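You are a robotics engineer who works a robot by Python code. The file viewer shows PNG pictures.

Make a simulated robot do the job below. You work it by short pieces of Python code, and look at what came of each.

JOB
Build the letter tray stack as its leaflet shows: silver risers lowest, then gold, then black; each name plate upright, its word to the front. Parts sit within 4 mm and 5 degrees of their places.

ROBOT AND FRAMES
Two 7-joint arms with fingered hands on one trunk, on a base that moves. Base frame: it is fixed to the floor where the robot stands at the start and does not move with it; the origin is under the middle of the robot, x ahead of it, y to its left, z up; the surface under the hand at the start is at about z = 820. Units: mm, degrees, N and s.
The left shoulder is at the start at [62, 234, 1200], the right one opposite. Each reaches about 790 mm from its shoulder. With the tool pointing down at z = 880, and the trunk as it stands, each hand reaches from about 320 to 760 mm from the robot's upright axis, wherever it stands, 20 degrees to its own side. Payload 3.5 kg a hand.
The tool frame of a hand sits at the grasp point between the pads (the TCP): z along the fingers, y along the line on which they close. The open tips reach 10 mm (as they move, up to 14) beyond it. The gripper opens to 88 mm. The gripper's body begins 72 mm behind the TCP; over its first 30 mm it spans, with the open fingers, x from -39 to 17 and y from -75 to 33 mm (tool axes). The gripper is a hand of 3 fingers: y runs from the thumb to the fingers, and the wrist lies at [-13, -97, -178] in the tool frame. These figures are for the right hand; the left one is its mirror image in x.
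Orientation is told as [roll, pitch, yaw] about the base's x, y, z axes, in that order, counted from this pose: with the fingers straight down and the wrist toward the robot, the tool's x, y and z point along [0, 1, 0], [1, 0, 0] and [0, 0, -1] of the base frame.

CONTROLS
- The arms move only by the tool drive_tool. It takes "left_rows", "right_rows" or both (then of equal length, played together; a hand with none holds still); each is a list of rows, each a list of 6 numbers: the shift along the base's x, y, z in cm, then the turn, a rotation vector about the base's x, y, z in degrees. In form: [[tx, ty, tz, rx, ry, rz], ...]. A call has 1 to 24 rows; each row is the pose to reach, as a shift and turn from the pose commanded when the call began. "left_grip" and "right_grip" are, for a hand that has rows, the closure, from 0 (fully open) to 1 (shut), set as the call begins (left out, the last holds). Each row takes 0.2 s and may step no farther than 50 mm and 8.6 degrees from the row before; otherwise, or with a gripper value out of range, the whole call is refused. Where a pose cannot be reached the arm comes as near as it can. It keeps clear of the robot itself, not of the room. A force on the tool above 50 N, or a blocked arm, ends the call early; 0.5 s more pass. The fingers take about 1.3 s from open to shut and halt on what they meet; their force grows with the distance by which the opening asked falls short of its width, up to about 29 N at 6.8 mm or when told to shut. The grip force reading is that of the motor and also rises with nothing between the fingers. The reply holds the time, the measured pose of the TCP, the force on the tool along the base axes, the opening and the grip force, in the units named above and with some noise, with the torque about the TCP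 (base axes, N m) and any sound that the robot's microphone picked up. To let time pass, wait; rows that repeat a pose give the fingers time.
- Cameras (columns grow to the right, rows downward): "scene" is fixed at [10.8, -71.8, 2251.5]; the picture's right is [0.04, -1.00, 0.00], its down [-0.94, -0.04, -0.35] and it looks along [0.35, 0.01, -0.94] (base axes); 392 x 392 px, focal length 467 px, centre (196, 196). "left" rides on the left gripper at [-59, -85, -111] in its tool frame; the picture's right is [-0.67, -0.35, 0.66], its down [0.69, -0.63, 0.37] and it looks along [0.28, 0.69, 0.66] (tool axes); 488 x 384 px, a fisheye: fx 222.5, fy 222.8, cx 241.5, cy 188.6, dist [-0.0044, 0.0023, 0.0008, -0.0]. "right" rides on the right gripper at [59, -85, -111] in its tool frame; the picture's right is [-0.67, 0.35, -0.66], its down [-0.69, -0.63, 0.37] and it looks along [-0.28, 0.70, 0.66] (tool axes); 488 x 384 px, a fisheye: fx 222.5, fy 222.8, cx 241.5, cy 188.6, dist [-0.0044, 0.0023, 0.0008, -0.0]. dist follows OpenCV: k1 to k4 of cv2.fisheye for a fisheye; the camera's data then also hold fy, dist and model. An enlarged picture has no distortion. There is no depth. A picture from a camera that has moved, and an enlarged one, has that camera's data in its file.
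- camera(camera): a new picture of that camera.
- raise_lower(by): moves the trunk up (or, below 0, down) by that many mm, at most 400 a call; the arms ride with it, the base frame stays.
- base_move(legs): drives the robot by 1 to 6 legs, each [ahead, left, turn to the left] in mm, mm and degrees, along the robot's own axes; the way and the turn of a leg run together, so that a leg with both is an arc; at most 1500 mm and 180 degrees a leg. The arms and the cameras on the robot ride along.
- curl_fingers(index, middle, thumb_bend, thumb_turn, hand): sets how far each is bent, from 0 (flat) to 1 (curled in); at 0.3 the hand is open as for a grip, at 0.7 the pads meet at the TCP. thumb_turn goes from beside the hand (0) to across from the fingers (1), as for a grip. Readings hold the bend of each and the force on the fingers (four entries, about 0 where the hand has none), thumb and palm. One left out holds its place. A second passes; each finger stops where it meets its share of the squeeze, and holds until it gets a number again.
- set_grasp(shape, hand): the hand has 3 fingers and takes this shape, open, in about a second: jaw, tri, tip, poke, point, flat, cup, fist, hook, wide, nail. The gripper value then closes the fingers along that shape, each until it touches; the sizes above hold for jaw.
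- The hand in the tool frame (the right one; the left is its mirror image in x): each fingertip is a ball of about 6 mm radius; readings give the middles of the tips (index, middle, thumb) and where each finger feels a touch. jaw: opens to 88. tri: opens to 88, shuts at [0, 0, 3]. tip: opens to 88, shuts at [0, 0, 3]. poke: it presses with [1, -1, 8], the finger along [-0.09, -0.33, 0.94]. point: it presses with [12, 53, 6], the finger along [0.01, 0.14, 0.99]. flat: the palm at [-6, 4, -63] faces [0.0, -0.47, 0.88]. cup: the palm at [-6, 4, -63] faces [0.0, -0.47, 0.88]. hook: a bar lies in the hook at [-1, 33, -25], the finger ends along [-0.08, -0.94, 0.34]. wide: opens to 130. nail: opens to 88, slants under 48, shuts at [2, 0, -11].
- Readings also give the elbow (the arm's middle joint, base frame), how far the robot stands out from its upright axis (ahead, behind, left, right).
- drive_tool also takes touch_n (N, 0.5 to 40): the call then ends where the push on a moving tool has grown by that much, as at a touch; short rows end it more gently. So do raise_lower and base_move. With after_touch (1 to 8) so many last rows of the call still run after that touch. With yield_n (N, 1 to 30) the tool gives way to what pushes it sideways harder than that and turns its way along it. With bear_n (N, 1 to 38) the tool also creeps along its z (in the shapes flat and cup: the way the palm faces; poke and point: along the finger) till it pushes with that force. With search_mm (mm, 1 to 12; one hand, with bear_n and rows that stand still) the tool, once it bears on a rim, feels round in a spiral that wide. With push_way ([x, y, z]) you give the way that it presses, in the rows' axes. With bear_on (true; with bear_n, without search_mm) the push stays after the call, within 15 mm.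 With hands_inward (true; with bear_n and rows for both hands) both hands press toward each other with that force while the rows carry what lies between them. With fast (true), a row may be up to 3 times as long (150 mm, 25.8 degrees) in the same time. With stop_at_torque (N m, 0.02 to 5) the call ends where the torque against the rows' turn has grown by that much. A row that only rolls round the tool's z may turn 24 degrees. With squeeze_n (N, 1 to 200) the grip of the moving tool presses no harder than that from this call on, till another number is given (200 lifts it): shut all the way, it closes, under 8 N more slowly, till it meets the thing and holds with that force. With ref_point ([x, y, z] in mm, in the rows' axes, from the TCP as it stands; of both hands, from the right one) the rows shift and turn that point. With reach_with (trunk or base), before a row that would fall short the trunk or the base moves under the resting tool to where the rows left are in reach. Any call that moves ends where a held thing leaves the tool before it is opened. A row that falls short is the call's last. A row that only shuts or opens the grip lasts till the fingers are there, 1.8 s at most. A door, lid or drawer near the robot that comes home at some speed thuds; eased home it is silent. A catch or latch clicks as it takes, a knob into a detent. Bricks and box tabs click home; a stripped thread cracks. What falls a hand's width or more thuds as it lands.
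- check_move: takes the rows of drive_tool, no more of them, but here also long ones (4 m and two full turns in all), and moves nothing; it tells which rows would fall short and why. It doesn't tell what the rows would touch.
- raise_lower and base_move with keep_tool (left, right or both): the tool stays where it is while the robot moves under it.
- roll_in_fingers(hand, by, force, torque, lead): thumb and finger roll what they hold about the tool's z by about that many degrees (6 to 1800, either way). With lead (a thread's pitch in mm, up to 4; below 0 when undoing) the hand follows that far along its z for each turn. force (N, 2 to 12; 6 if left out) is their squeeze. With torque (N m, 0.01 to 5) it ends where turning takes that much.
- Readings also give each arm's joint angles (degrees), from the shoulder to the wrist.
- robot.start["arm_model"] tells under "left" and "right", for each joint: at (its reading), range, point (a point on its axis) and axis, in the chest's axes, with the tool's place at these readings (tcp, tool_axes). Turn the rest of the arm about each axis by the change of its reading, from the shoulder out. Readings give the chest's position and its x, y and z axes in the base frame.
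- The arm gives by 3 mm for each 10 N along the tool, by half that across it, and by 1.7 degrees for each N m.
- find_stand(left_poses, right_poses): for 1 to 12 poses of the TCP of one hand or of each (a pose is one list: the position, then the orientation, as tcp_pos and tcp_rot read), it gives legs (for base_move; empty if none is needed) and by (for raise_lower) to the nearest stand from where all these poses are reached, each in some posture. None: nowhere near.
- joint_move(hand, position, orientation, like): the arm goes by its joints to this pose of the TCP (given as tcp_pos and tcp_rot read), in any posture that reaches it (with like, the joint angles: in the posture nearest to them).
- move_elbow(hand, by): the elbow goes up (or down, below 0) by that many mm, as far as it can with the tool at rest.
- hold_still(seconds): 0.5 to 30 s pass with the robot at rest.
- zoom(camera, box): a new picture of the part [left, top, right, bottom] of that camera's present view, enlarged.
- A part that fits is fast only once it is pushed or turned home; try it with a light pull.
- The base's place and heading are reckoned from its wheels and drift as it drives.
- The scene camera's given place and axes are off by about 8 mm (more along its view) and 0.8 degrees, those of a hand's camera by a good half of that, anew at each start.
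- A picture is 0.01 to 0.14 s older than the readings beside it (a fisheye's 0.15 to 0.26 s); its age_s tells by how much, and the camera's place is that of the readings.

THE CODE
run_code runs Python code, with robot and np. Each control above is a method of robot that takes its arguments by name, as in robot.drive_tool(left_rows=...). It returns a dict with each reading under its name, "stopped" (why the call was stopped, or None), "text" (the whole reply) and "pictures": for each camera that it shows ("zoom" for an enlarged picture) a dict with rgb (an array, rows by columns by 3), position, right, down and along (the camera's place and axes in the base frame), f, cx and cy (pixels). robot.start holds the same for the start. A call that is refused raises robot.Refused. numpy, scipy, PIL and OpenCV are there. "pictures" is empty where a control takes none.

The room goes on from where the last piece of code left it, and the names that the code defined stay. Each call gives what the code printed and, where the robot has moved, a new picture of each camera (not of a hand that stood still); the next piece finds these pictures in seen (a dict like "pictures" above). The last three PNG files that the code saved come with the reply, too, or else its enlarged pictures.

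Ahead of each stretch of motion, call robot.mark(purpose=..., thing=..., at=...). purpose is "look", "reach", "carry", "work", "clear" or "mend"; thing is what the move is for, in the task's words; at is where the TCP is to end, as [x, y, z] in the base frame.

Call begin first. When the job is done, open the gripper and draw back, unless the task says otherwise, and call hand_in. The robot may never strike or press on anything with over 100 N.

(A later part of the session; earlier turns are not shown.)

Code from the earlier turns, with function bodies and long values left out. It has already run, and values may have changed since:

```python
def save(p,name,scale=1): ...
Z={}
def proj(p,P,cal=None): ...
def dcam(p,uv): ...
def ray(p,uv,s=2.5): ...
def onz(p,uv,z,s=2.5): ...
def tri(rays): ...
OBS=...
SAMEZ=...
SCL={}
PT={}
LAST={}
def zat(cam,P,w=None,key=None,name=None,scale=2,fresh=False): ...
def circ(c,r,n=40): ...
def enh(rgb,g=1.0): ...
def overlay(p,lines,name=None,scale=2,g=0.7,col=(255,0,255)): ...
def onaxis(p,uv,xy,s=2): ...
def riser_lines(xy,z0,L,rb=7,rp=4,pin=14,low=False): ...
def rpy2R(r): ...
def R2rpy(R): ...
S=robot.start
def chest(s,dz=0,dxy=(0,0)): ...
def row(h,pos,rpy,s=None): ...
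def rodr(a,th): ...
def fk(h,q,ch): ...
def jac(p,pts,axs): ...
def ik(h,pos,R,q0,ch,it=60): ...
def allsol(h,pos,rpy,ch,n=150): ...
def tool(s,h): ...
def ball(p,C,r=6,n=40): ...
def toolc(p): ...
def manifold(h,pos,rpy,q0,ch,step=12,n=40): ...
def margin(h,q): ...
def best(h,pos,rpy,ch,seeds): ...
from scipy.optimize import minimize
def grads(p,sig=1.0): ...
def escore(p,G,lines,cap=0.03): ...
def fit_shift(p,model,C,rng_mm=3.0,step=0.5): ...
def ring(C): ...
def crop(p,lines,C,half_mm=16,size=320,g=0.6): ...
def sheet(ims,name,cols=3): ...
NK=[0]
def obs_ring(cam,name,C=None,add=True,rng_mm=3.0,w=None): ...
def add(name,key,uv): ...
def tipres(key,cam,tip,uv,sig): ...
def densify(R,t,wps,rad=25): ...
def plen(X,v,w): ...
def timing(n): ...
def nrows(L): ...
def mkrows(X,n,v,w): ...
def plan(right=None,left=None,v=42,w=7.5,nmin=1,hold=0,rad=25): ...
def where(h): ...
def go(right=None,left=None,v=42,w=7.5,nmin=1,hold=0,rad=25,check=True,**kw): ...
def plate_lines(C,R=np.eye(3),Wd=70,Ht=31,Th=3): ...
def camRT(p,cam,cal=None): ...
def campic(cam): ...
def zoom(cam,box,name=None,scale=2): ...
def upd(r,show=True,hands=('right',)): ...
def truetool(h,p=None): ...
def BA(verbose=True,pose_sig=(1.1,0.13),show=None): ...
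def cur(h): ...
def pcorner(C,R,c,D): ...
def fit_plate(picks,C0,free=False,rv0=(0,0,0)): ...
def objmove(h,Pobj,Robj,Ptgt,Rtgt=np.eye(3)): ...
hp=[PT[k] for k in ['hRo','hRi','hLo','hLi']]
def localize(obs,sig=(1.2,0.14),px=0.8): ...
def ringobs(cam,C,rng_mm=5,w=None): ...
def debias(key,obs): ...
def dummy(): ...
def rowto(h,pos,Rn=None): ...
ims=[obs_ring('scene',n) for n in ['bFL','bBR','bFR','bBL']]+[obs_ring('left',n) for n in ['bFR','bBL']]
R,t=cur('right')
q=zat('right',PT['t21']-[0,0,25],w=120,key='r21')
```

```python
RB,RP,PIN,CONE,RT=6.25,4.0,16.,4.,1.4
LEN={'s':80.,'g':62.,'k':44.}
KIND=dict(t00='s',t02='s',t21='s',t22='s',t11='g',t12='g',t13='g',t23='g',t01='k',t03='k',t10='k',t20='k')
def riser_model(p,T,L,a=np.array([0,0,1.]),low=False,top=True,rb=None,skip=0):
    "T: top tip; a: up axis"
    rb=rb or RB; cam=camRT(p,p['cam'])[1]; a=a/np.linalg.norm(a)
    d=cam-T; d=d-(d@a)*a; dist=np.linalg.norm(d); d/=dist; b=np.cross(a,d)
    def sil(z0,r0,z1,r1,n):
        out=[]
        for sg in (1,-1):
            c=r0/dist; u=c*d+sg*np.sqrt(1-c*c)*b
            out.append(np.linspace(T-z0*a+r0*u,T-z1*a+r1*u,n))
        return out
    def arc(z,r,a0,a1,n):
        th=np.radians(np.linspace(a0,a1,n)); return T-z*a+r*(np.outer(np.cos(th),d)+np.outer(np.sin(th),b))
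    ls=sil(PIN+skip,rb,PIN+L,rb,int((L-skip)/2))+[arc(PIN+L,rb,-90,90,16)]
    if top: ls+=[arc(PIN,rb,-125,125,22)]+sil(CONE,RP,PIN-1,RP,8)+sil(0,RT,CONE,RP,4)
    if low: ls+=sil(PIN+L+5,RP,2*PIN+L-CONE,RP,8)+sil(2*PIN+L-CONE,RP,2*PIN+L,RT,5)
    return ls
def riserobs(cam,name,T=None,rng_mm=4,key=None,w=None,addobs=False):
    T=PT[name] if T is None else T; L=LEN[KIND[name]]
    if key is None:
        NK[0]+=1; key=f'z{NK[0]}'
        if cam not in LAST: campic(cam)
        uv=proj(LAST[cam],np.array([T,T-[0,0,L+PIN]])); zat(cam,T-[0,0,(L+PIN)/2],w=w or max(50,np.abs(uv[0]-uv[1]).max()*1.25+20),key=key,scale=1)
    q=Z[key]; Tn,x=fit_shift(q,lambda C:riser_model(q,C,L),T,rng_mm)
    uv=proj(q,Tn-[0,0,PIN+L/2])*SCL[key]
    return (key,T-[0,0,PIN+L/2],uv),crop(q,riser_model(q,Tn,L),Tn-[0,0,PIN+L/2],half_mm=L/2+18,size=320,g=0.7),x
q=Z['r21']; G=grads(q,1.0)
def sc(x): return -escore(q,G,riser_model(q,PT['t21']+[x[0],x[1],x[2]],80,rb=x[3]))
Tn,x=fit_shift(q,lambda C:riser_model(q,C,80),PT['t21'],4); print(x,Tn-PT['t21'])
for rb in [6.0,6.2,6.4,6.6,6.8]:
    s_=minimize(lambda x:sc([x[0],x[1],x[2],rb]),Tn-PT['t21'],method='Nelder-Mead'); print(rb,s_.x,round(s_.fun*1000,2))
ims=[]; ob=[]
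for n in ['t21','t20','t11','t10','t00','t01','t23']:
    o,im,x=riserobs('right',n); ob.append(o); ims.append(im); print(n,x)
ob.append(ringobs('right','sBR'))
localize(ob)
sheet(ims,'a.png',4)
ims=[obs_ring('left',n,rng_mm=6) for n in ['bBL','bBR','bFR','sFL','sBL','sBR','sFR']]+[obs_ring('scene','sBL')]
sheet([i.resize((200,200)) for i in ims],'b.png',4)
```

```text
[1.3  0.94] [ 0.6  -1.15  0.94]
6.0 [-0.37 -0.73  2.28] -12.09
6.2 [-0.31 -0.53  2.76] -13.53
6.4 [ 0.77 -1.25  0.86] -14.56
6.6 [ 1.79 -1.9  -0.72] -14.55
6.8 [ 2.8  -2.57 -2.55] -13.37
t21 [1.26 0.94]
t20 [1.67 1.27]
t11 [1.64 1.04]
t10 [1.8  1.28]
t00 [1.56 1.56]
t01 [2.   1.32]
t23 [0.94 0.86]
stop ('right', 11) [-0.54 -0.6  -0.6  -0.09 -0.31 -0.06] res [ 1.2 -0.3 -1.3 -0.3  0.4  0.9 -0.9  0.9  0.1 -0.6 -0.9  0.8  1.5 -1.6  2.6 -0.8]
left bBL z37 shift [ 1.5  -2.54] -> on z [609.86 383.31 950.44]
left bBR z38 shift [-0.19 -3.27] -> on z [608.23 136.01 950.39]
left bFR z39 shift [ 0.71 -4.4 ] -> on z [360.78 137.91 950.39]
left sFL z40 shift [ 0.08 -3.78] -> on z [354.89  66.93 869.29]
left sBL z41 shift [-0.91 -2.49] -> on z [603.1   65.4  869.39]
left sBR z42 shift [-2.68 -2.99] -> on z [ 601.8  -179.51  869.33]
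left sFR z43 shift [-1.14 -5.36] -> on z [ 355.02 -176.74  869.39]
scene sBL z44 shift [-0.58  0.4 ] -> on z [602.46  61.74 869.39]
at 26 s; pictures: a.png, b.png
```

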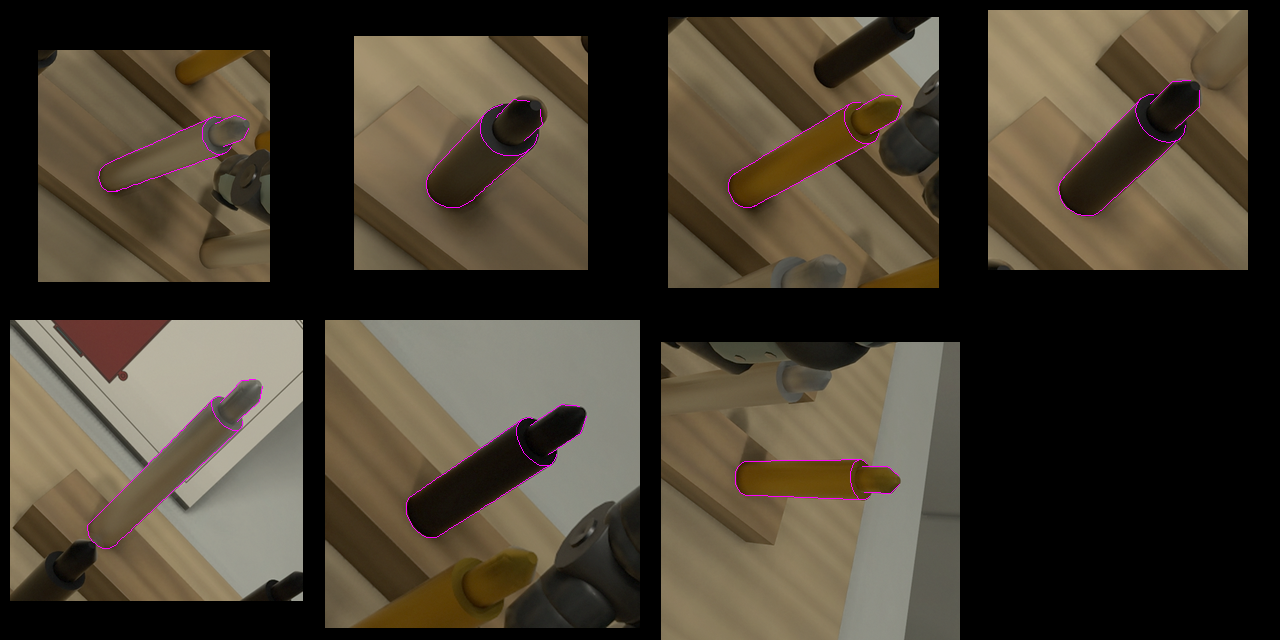

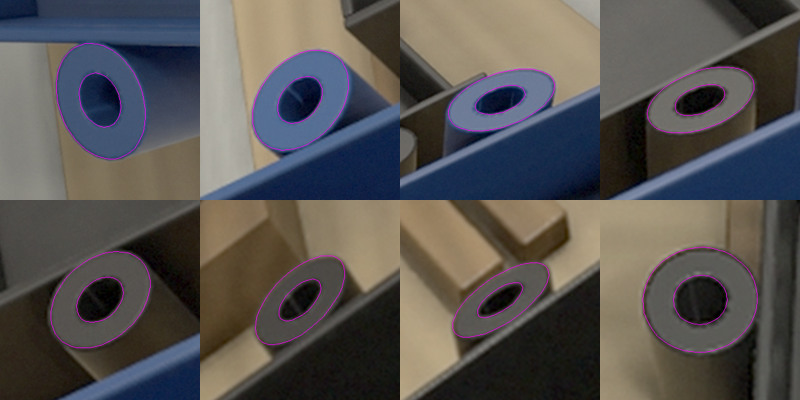

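```python
RB=6.5
for n,o in zip(['t21','t20','t11','t10','t00','t01','t23'],ob):
    q=Z[o[0]]; L=LEN[KIND[n]]; Tn,x=fit_shift(q,lambda C:riser_model(q,C,L),PT[n],2); add(n,o[0],tuple(proj(q,Tn)))
add('sBR',ob[-1][0],tuple(ob[-1][2]))
for n,uv in dict(hLo=(158,299),hLi=(243,360),hRi=(652,660),hRo=(715,707)).items(): add(n,'p2',uv)
s=BA(pose_sig=(1.1,0.18),show=['sFR','sFL','sBL','sBR','bFR','bFL','bBL','bBR','t21','t22','t00','t02','hRo','hLo'])
R,t=cur('right'); print(t,R2rpy(R),(PT['t21']-t)@R); dummy()
```

```text
cost 72.0 236
scene [1.9  0.28 1.74 0.06 0.52 1.18] [2.9  3.18 1.97 0.13 0.12 0.11]
left [ 2.05  0.33  1.31  0.04  0.21 -0.02] [0.76 0.81 1.4  0.13 0.11 0.13]
right [-1.54  2.31 -4.13  0.18  0.19 -0.18] [0.67 0.65 1.55 0.11 0.11 0.11]
('left', -2) [-0.87 -0.62 -1.62 -0.04 -0.09 -0.06]
('left', 0) [ 0.56  0.48  1.14 -0.01  0.09  0.1 ]
('left', 1) [ 0.08  0.32 -0.34  0.03  0.02  0.04]
('left', 3) [ 0.19 -0.17  0.15  0.04  0.04 -0.02]
('left', 4) [ 0.38 -1.45 -0.47  0.11 -0.05 -0.37]
('right', -2) [ 0.02 -0.08 -1.47 -0.12  0.   -0.06]
('right', -1) [0.31 0.09 0.69 0.05 0.11 0.05]
('right', 0) [-0.91 -0.64  0.61  0.04 -0.02  0.01]
('right', 3) [ 1.17  0.08 -1.16  0.03  0.   -0.  ]
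('right', 4) [ 1.01  0.02 -0.42  0.04 -0.07 -0.17]
('right', 11) [-0.59 -0.52 -0.63 -0.08 -0.28  0.01]
sFR [ 353.14 -186.78  869.44] [1.2  0.78 1.03]
sBR [ 602.88 -186.89  869.43] [1.22 0.73 1.03]
sFL [353.28  61.96 869.51] [1.16 0.84 1.04]
sBL [602.7   61.71 869.6 ] [1.14 0.79 1.04]
bFR [358.42 132.7  949.71] [1.18 0.85 1.1 ]
bBL [608.09 381.38 949.82] [1.38 0.99 1.12]
t00 [ 628.35 -277.32  943.16] [1.28 0.76 1.04]
t02 [ 628.02 -397.41  943.13] [1.46 0.82 1.06]
t21 [ 498.35 -337.17  943.2 ] [1.32 0.74 1.04]
t22 [ 498.2  -397.29  943.2 ] [1.43 0.8  1.06]
hRo [ 313.72 -101.66  851.78] [1.17 0.82 1.04]
hLo [313.8  -23.09 851.87] [1.17 0.84 1.05]
bFL [358.46 381.47 949.77] [1.43 1.08 1.12]
bBR [608.08 132.42 949.77] [1.16 0.83 1.1 ]
[ 497.24 -336.2   960.06] [ 0.27  0.31 -0.03] [-1.05  1.2  16.85]
at 26 s; pictures: _.png
```

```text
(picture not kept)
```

```python
robot.mark(purpose='reach',thing='silver riser 1',at=[498.3,-335.7,915])
T=PT['t21']
r=go(right=[([T[0],T[1]+1.5,945],[0,0,0],10),([T[0],T[1]+1.5,915],[0,0,0])],v=18)
r=upd(robot.drive_tool(right_rows=[[0,0,0,0,0,0]],right_grip=1.0)); where('right')
R,t=cur('right'); tips=np.array(S['right_fingertips'])@R.T+t
q=zat('right',t-[0,0,20],w=130,key='g3'); overlay(q,[ball(q,c) for c in tips]+riser_model(q,T,80),'a.png',2,g=0.6)
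```

```text
t 27.5 stopped: None
  right [499.0, -334.8, 918.6] [-0.5, 0.0, 0.2] F [0.1, 0.1, -0.1] T [-0.01, 0.03, 0.01] w 34.0 g 0.1 
     q [38.0, 65.2, -32.0, 102.4, 69.8, -76.3, 61.1] elb [149.1, -487.9, 1084.1] ff [0.0, 0.1, 0.0, 0.1, 0.1, 0.1] tips [[4.7, 24.1, 4.3], [-8.8, 24.3, 3.7], [-0.3, -25.1, 3.1]]
    right joints allow a turn about the tool's z of [70.0, -140.0]
  cam-pose right [ 500.07 -334.35  917.02] [-0.39  0.12 -0.  ]
t 29.0 stopped: None
  right [499.1, -334.9, 918.6] [-0.5, 0.0, 0.2] F [0.3, -0.4, 0.2] T [-0.04, -0.02, -0.01] w 4.1 g 29.1 
     q [38.0, 65.2, -32.0, 102.4, 69.8, -76.3, 61.1] elb [149.1, -487.9, 1084.1] ff [0.3, 10.9, 0.0, 0.0, 17.8, 0.1] tips [[4.4, -2.7, 0.8], [-10.1, 10.1, 3.5], [0.4, -7.2, 1.3]]
    left_mean force [0.28, 0.13, -0.08]
    right_mean force [0.04, -0.03, 0.06]
    right_touch [None, [-8.3, 7.3, 4.2], [0.3, -4.0, 0.8]]
    right joints allow a turn about the tool's z of [70.0, -140.0]
  cam-pose right [ 500.18 -334.5   917.05] [-0.4   0.1  -0.02]
at 29 s; pictures: scene, right, a.png
```

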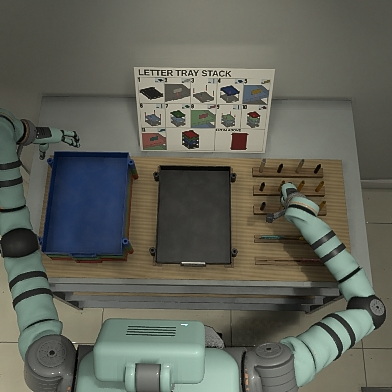

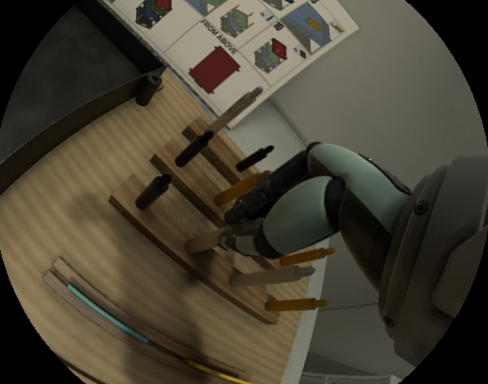

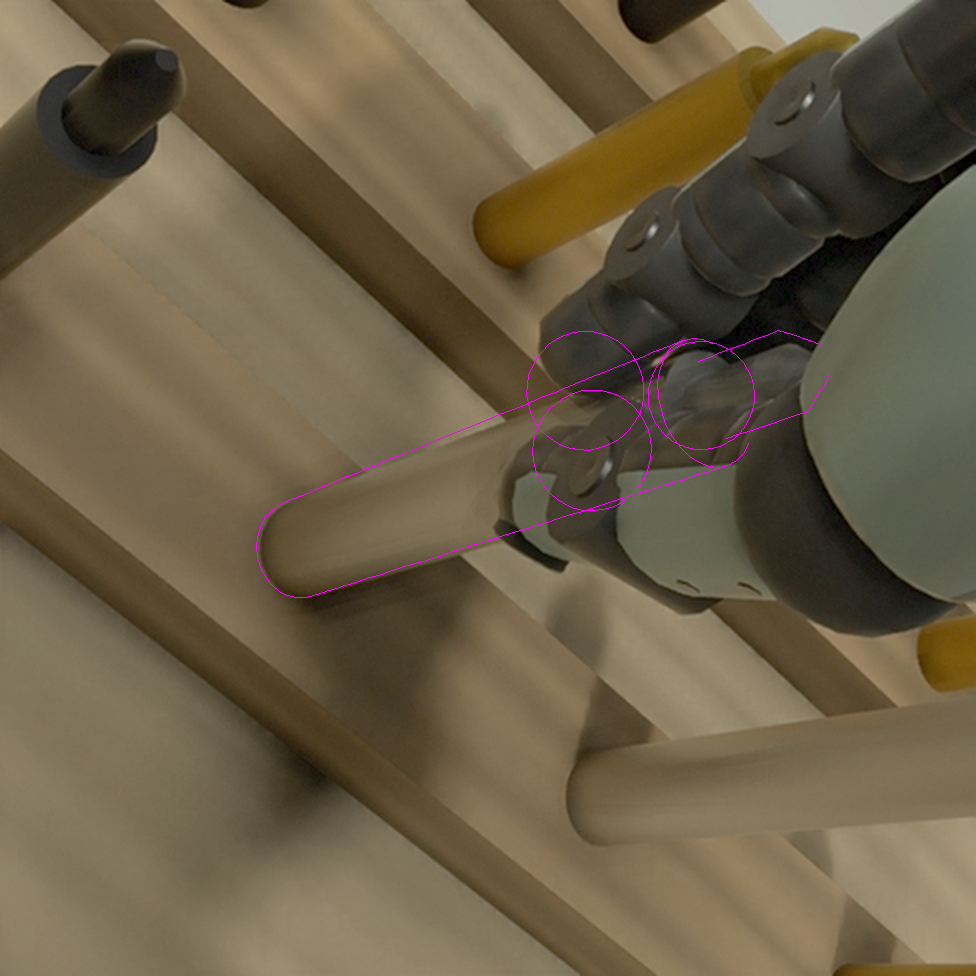

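```python
r=upd(robot.hold_still(seconds=0.5)); where('right'); print(r['right_bend'])
R,t=cur('right'); tips=np.array(S['right_fingertips'])@R.T+t
q=zat('right',t-[0,0,10],w=100,key='g3'); overlay(q,[ball(q,c) for c in tips]+riser_model(q,T,80),'a.png',2,g=0.6)
q=zat('left',t-[0,0,10],w=30,key='g3l'); overlay(q,[],'b.png',2,g=0.7)
```

```text
t 29.5 stopped: None
  right [499.1, -334.7, 918.6] [-0.5, -0.1, 0.2] F [0.6, -0.5, -0.4] T [0.03, -0.06, 0.01] w 1.1 g 20.3 
     q [38.0, 65.2, -32.0, 102.5, 69.7, -76.3, 61.2] elb [149.1, -487.9, 1084.1] ff [0.0, 13.7, 0.0, 0.1, 25.2, 0.1] tips [[4.7, -4.8, 0.3], [-12.5, 9.2, 4.3], [-1.2, -7.3, 0.2]]
    left_mean force [-0.17, 0.17, -0.31]
    right_mean force [0.29, -0.06, 0.26]
    right_touch [None, [-9.5, 7.4, 4.2], [-1.1, -4.5, 1.3]]
  cam-pose right [ 500.1  -334.3   917.05] [-0.4   0.04 -0.02]
[0.74, 0.65, 0.67, 1.0]
at 30 s; pictures: scene, right, a.png, b.png
```

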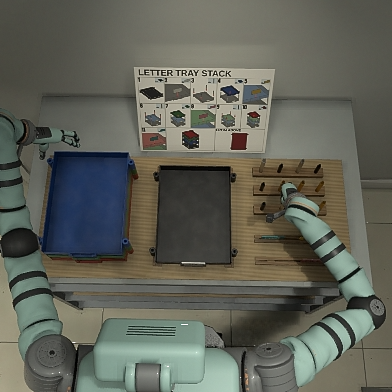

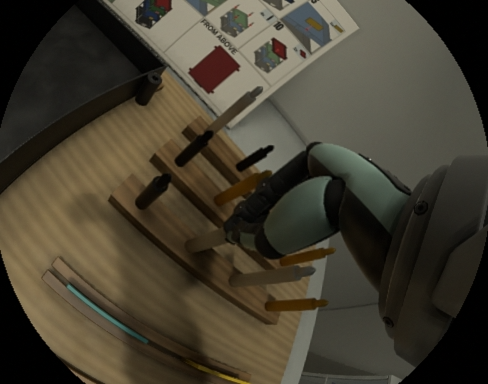

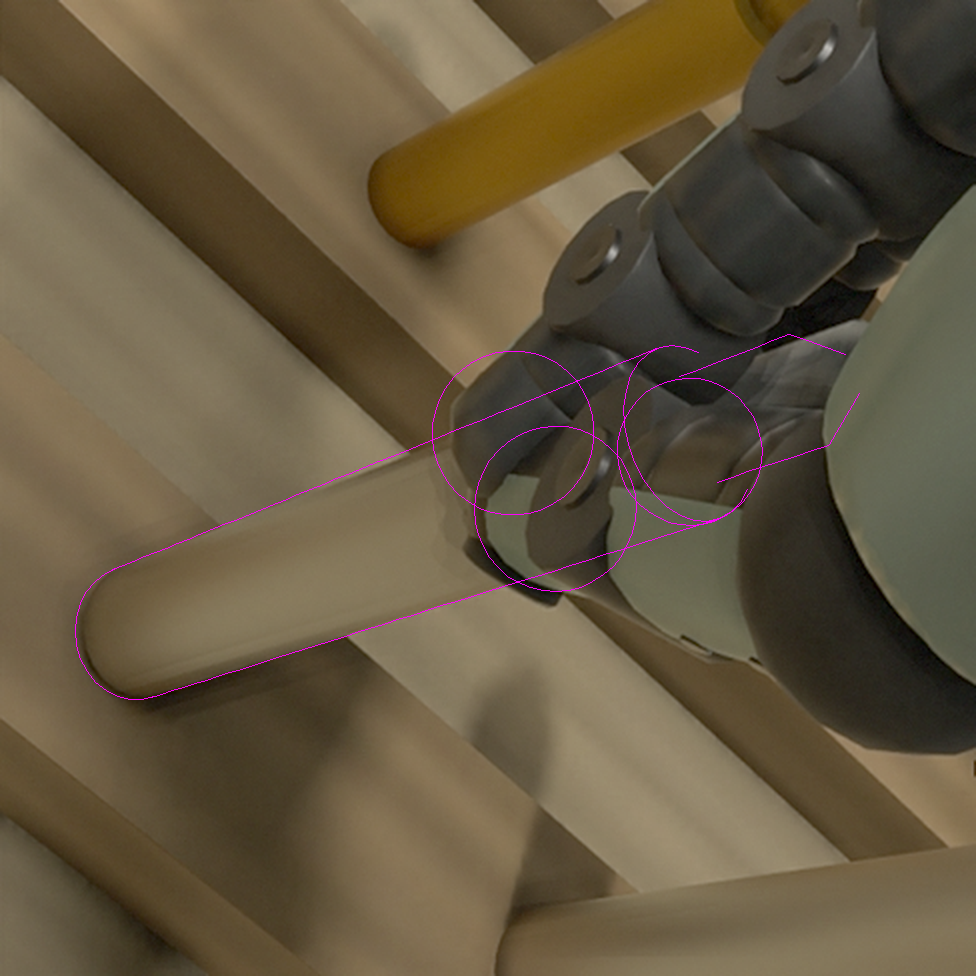

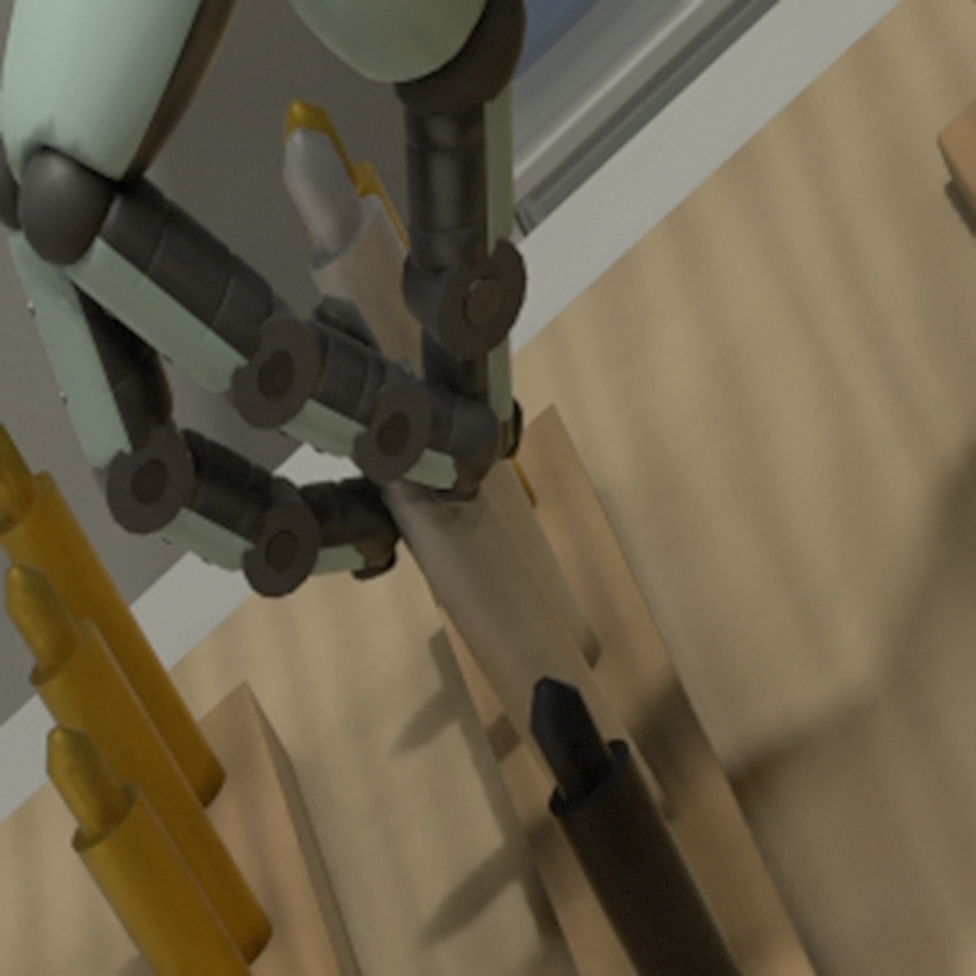

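```python
def loc_rack(names,rings=(),cam='right',show=None):
    ims=[]; ob=[]
    for n in names:
        o,im,x=riserobs(cam,n); ob.append(o); ims.append(im.resize((200,200)))
    for n in rings: ob.append(ringobs(cam,n))
    localize(ob,sig=(1.3,0.18))
    if show: sheet(ims,show,6)
    R,t=cur(cam); print('true tool',t,R2rpy(R)); return R,t
R,t=loc_rack(['t20','t10','t00','t01','t22','t23'],['sBR'],show='a.png')
print('riser base in tool',(PT['t21']-[0,0,28]-t)@R)
def fit_riser(keys,T0,L,a0=np.array([0,0,1.]),low=False,top=False,skip=30,prior=None):
    "5-dof edge fit in several pictures; T0: top tip"
    M0=T0-a0*(PIN+L*0.7)
    def un(x):
        a=a0+np.array([x[3],x[4],0])/50; a/=np.linalg.norm(a); return M0+x[:3]+a*(PIN+L*0.7),a
    x=np.zeros(5)
    for sig in (3.0,1.2):
        Gs={k:grads(Z[k],sig) for k in keys}
        def f(x):
            T,a=un(x); return -sum(escore(Z[k],Gs[k],riser_model(Z[k],T,L,a,low,top,skip=skip)) for k in keys)+(prior(T,a) if prior else 0)
        x=minimize(f,x,method='Powell',options=dict(xtol=0.01,ftol=1e-5,maxfev=1500)).x if False else minimize(f,x,method='Nelder-Mead',options=dict(xatol=0.02,fatol=1e-6,initial_simplex=np.vstack([x,x+np.eye(5)*(0.8 if sig>2 else 0.3)]),maxfev=900)).x
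    return un(x)
q=Z['g3']; overlay(q,riser_model(q,T,80),'b.png',1.5,g=0.6)
```

```text
stop ('right', 12) [-0.14 -0.16 -0.97 -0.02  0.05  0.04] res [-0.5  0.3 -0.3  0.   0.1 -0.3 -0.4 -0.   0.3 -0.1  0.5 -0.3  1.4 -0.1]
true tool [ 499.49 -333.92  917.73] [-0.41  0.   -0.08]
riser base in tool [-3.23 -1.13  2.55]
at 30 s; pictures: a.png, b.png
```

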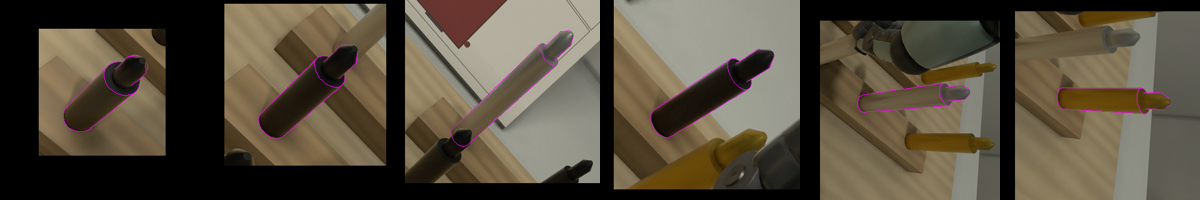

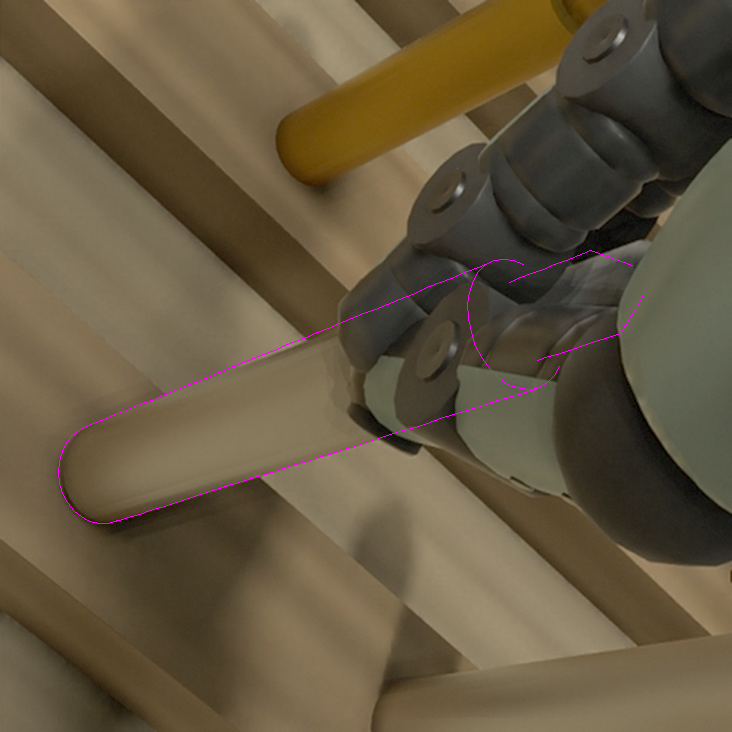

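```python
robot.mark(purpose='mend',thing='silver riser 1, grip anew',at=[497,-337,926])
rw=rowto('right',[497.3,-336.5,927],[0,0,0])
r=upd(robot.drive_tool(right_rows=[[0]*6,[0]*6,[0.5*x for x in rw],rw],right_grip=0.55),False)
r=upd(robot.set_grasp(shape='tip',hand='right')); print(r['right_bend'])
R,t=loc_rack(['t20','t10','t00','t01','t22','t23'],['sBR'])
tips=np.array(S['right_fingertips'])@R.T+t
q=zat('right',t-[0,0,10],w=170,key='g4'); overlay(q,[ball(q,c) for c in tips]+riser_model(q,T,80),'a.png',2,g=0.6)
q=zat('left',t-[0,0,10],w=36,key='g4l'); overlay(q,riser_model(q,T,80),'b.png',1.5,g=0.7)
```

```text
t 33.0 stopped: None
  right [496.0, -337.0, 928.1] [0.0, 0.0, 0.1] F [-0.4, -0.3, -0.8] T [-0.04, 0.03, 0.02] w 74.8 g 0.1 
     q [38.1, 66.5, -31.2, 103.1, 71.7, -76.6, 61.0] elb [146.8, -490.3, 1093.3] ff [0.0, 0.1, 0.0, 0.1, 0.1, 0.1] tips [[-0.6, 48.4, 1.9], [-7.8, -3.3, -36.7], [0.5, -48.7, 0.5]]
[0.32, 0.91, 0.35, 0.98]
stop ('right', 14) [-0.13 -0.77 -2.09 -0.   -0.13  0.01] res [-1.   0.2  0.6  0.2 -0.3 -0.9 -0.8  0.4  1.2  0.   0.2 -0.5  1.3 -0.2]
true tool [ 497.12 -336.41  926.88] [ 0.14  0.1  -0.07]
at 43 s; pictures: scene, right, a.png, b.png
```

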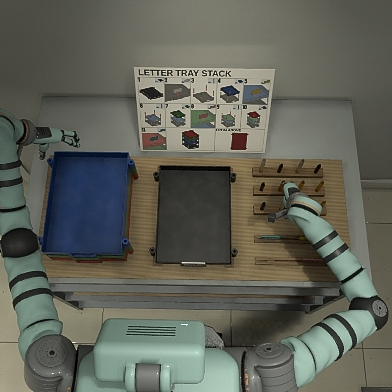

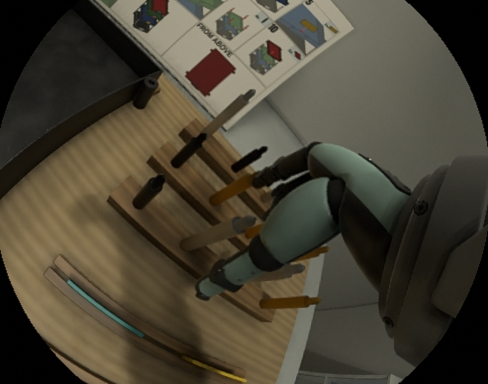

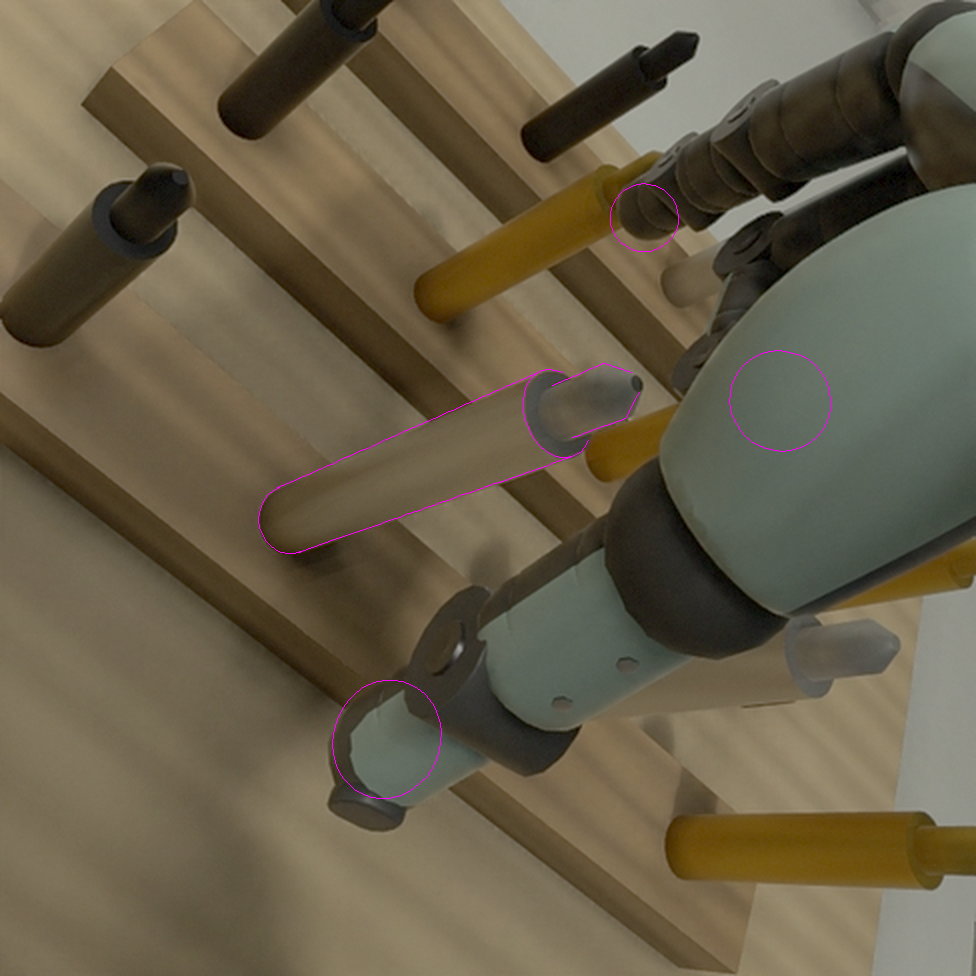

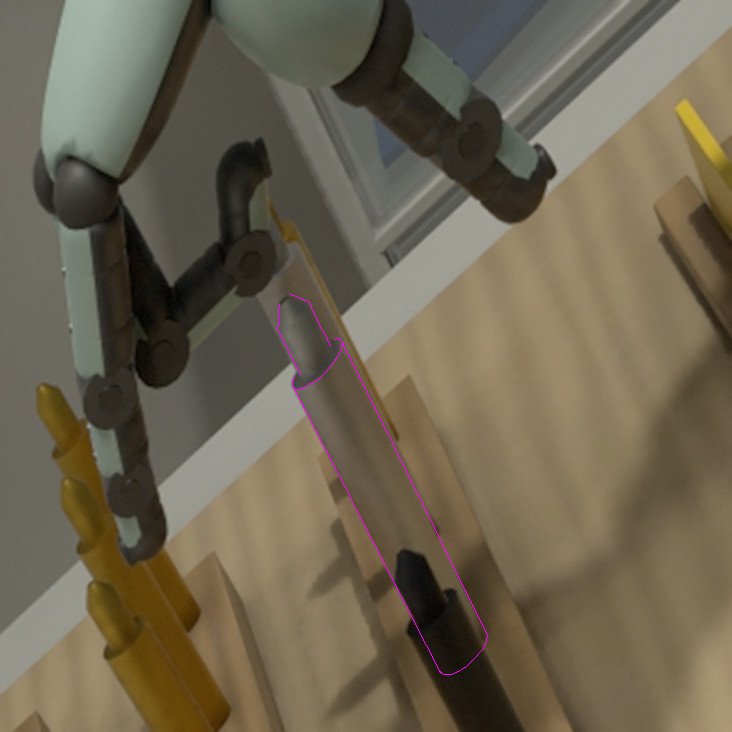

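```python
o,d=ray(Z['g4l'],(252,260),1.5); K=o+d*((t[1]-8-o[1])/d[1]); print('knuckle in tool',(K-t)@R)
robot.mark(purpose='reach',thing='silver riser 1',at=[498.3,-337.2,923.2])
r=go(right=[([T[0],T[1],923.2],[0,0,0])],nmin=2,hold=2,right_grip=0.7)
R,t=loc_rack(['t20','t10','t00','t01','t22','t23'],['sBR']); print('riser in tool',(T-[0,0,23]-t)@R)
tips=np.array(S['right_fingertips'])@R.T+t
q=zat('right',t-[0,0,10],w=110,key='g4'); overlay(q,[ball(q,c) for c in tips]+riser_model(q,T,80),'a.png',1.5,g=0.6)
q=zat('left',t-[0,0,0],w=24,key='g4l'); overlay(q,riser_model(q,T,80),'b.png',1.5,g=0.7)
```

```text
knuckle in tool [ -7.93   3.69 -25.31]
t 44.5 stopped: None
  right [498.2, -338.7, 923.6] [-0.1, -0.4, 0.1] F [-0.5, 0.6, 0.3] T [0.0, -0.02, -0.02] w 30.7 g 5.8 
     q [37.6, 66.3, -31.1, 102.8, 70.8, -75.6, 60.6] elb [144.3, -490.1, 1088.9] ff [0.0, 0.0, 0.2, 0.0, 0.1, 0.1] tips [[0.8, 16.1, 2.6], [-8.3, -2.9, -40.4], [0.1, -21.5, 1.8]]
    left_mean force [0.04, -0.13, -0.02]
    right_mean force [-0.26, 0.17, -0.22]
    right joints allow a turn about the tool's z of [80.0, -140.0]
  cam-pose right [ 498.94 -338.04  923.06] [ 0.06 -0.35 -0.04]
stop ('right', 15) [ 0.13 -0.11 -1.07 -0.   -0.08  0.11] res [-0.4  0.5 -0.1 -0.4 -0.3 -0.  -0.3  0.5  0.4 -0.   0.3 -0.5  1.1 -0.3]
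true tool [ 498.21 -337.57  923.72] [ 0.19 -0.32 -0.08]
riser in tool [0.38 0.13 3.52]
at 44 s; pictures: scene, right, a.png, b.png
```

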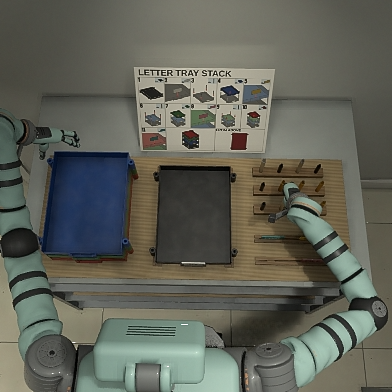

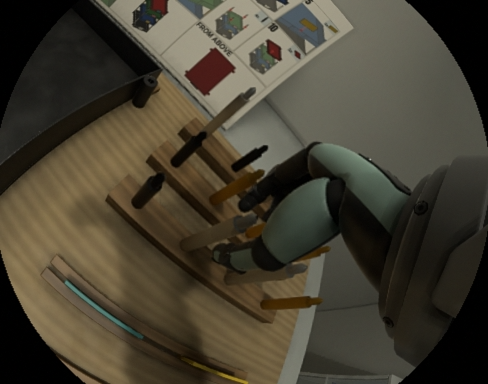

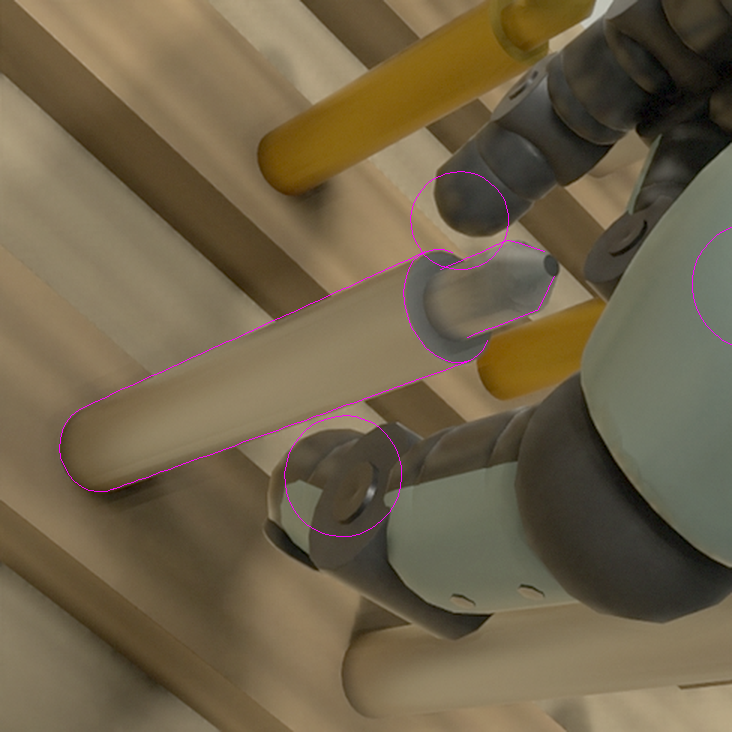

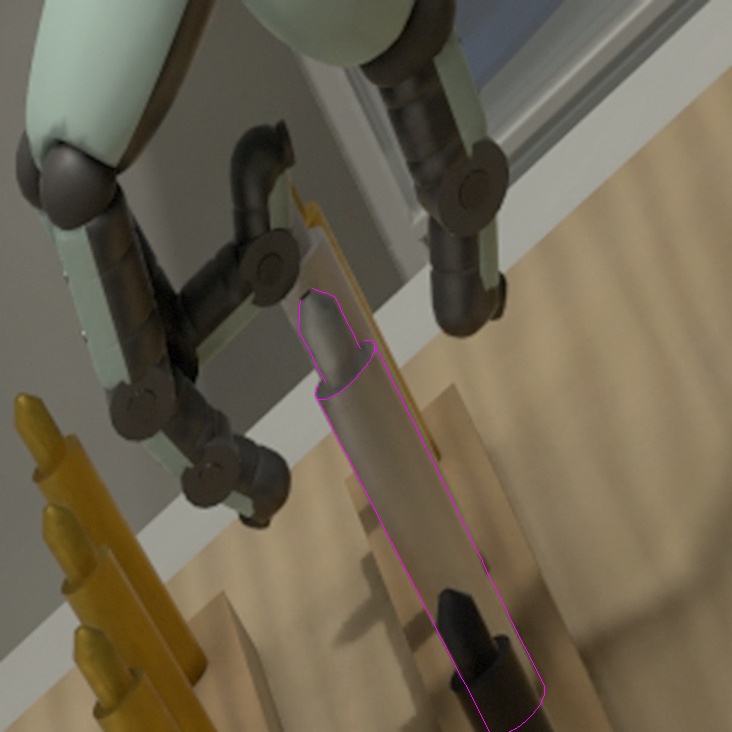

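```python
r=upd(robot.drive_tool(right_rows=[[0]*6]*5,right_grip=1.0,squeeze_n=18)); print(r['right_bend'])
R,t=cur('right'); tips=np.array(S['right_fingertips'])@R.T+t
q=zat('right',t-[0,0,10],w=110,key='g4'); overlay(q,[ball(q,c) for c in tips]+riser_model(q,T,80),'a.png',1.5,g=0.6)
q=zat('left',t-[0,0,0],w=24,key='g4l'); overlay(q,riser_model(q,T,80),'b.png',1.5,g=0.7)
```

```text
t 46.8 stopped: None
  right [498.2, -338.7, 923.5] [-0.1, -0.4, 0.1] F [0.6, 1.0, 0.7] T [0.0, -0.02, 0.0] w 6.6 g 17.9 
     q [37.6, 66.3, -31.1, 102.9, 70.7, -75.6, 60.6] elb [144.3, -490.1, 1088.9] ff [17.1, 0.1, 0.1, 0.0, 16.8, 0.0] tips [[1.5, 6.7, 2.2], [-7.7, -2.7, -47.5], [-0.5, -12.1, 1.3]]
    left_mean force [0.13, 0.23, -0.1]
    right_mean force [0.08, -0.07, 0.15]
    right_touch [[1.4, 4.4, 3.2], None, [0.0, -8.4, 2.6]]
    right joints allow a turn about the tool's z of [80.0, -140.0]
[0.68, 1.0, 0.64, 1.0]
at 47 s; pictures: scene, right, a.png, b.png
```

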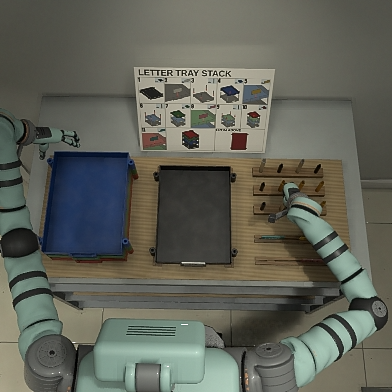

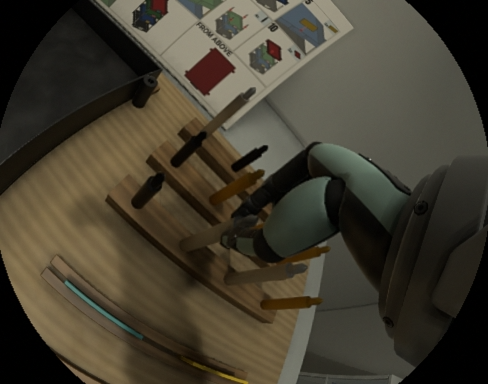

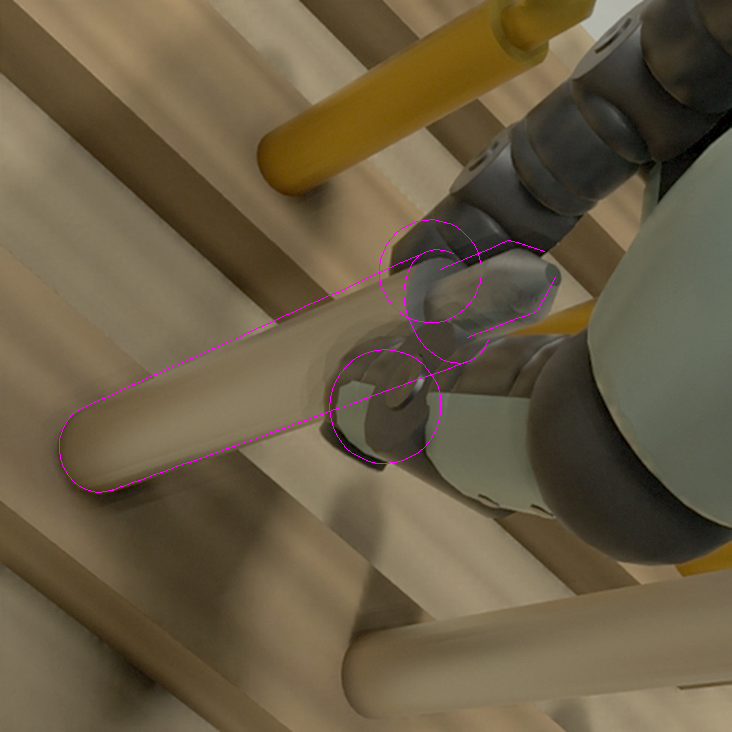

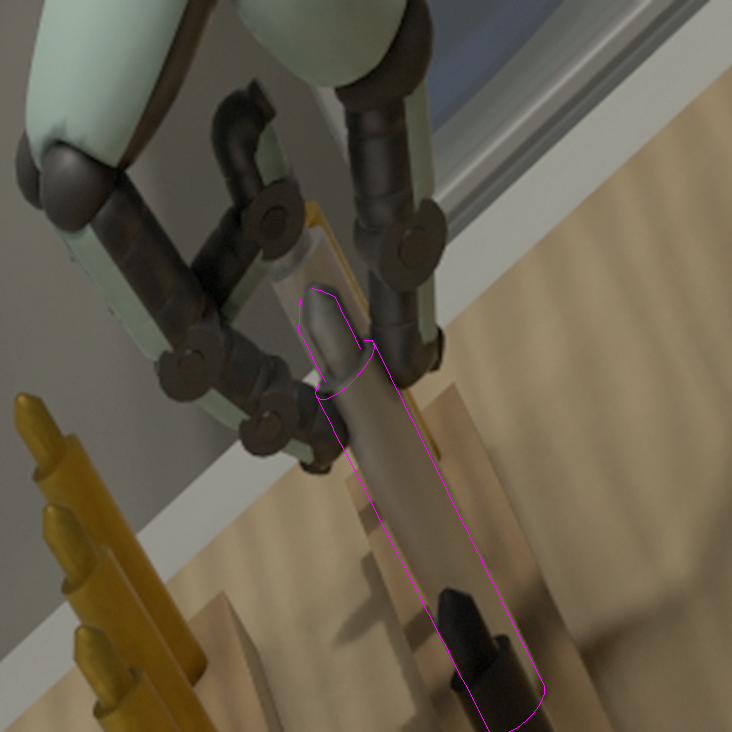

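```python
robot.mark(purpose='carry',thing='silver riser 1',at=[354,62,946])
R,t=cur('right'); Sx=PT['sFL']
r=go(right=[([t[0],t[1],1018],[0,0,0],30),([Sx[0]+2,Sx[1]-5,1012],[0,0,15],25),([Sx[0]+1.5,Sx[1],974],[0,0,15])],v=40)
def loc_rings(cam,names,show=None,sig=(1.3,0.18)):
    ob=[ringobs(cam,n) for n in names]; localize(ob,sig=sig); return ob
loc_rings('right',['sFL','sBL'])
R,t=cur('right'); print(t,R2rpy(R))
Tg=t+R@np.array([0.4,-1,-19.6])
qa=zat('right',t-[0,0,50],w=120,key='ra'); overlay(qa,riser_model(qa,Tg,80,low=True)+ring(Sx),'a.png',2,g=0.6)
qb=zat('left',t-[0,0,50],w=70,key='rb_'); overlay(qb,riser_model(qb,Tg,80,low=True)+ring(Sx),'b.png',2,g=0.6)
```

```text
t 50.9 stopped: None
  right [355.5, 63.7, 973.3] [-0.3, 0.0, 15.4] F [0.5, -0.3, 0.8] T [0.0, 0.0, 0.02] w 6.6 g 18.2 
     q [76.3, 22.3, -66.4, 116.2, 80.6, -122.4, 125.1] elb [306.7, -255.3, 1104.6] ff [17.2, 0.0, 0.0, 0.0, 17.1, 0.0] tips [[1.5, 6.7, 2.2], [-6.9, -2.2, -49.0], [0.7, -11.4, 1.5]]
    right_touch [[1.5, 5.0, 3.1], None, [0.4, -8.5, 1.8]]
    right joints allow a turn about the tool's z of [30.0, -160.0]
  cam-pose right [354.34  63.72 973.67] [-0.31  0.04 15.3 ]
stop ('right', 16) [ 0.08 -1.27  1.52  0.05 -0.05  0.02] res [ 0.1 -0.1 -0.1  0.1]
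[356.06  64.77 973.12] [-0.25  0.04 15.33]
at 51 s; pictures: scene, right, a.png, b.png
```

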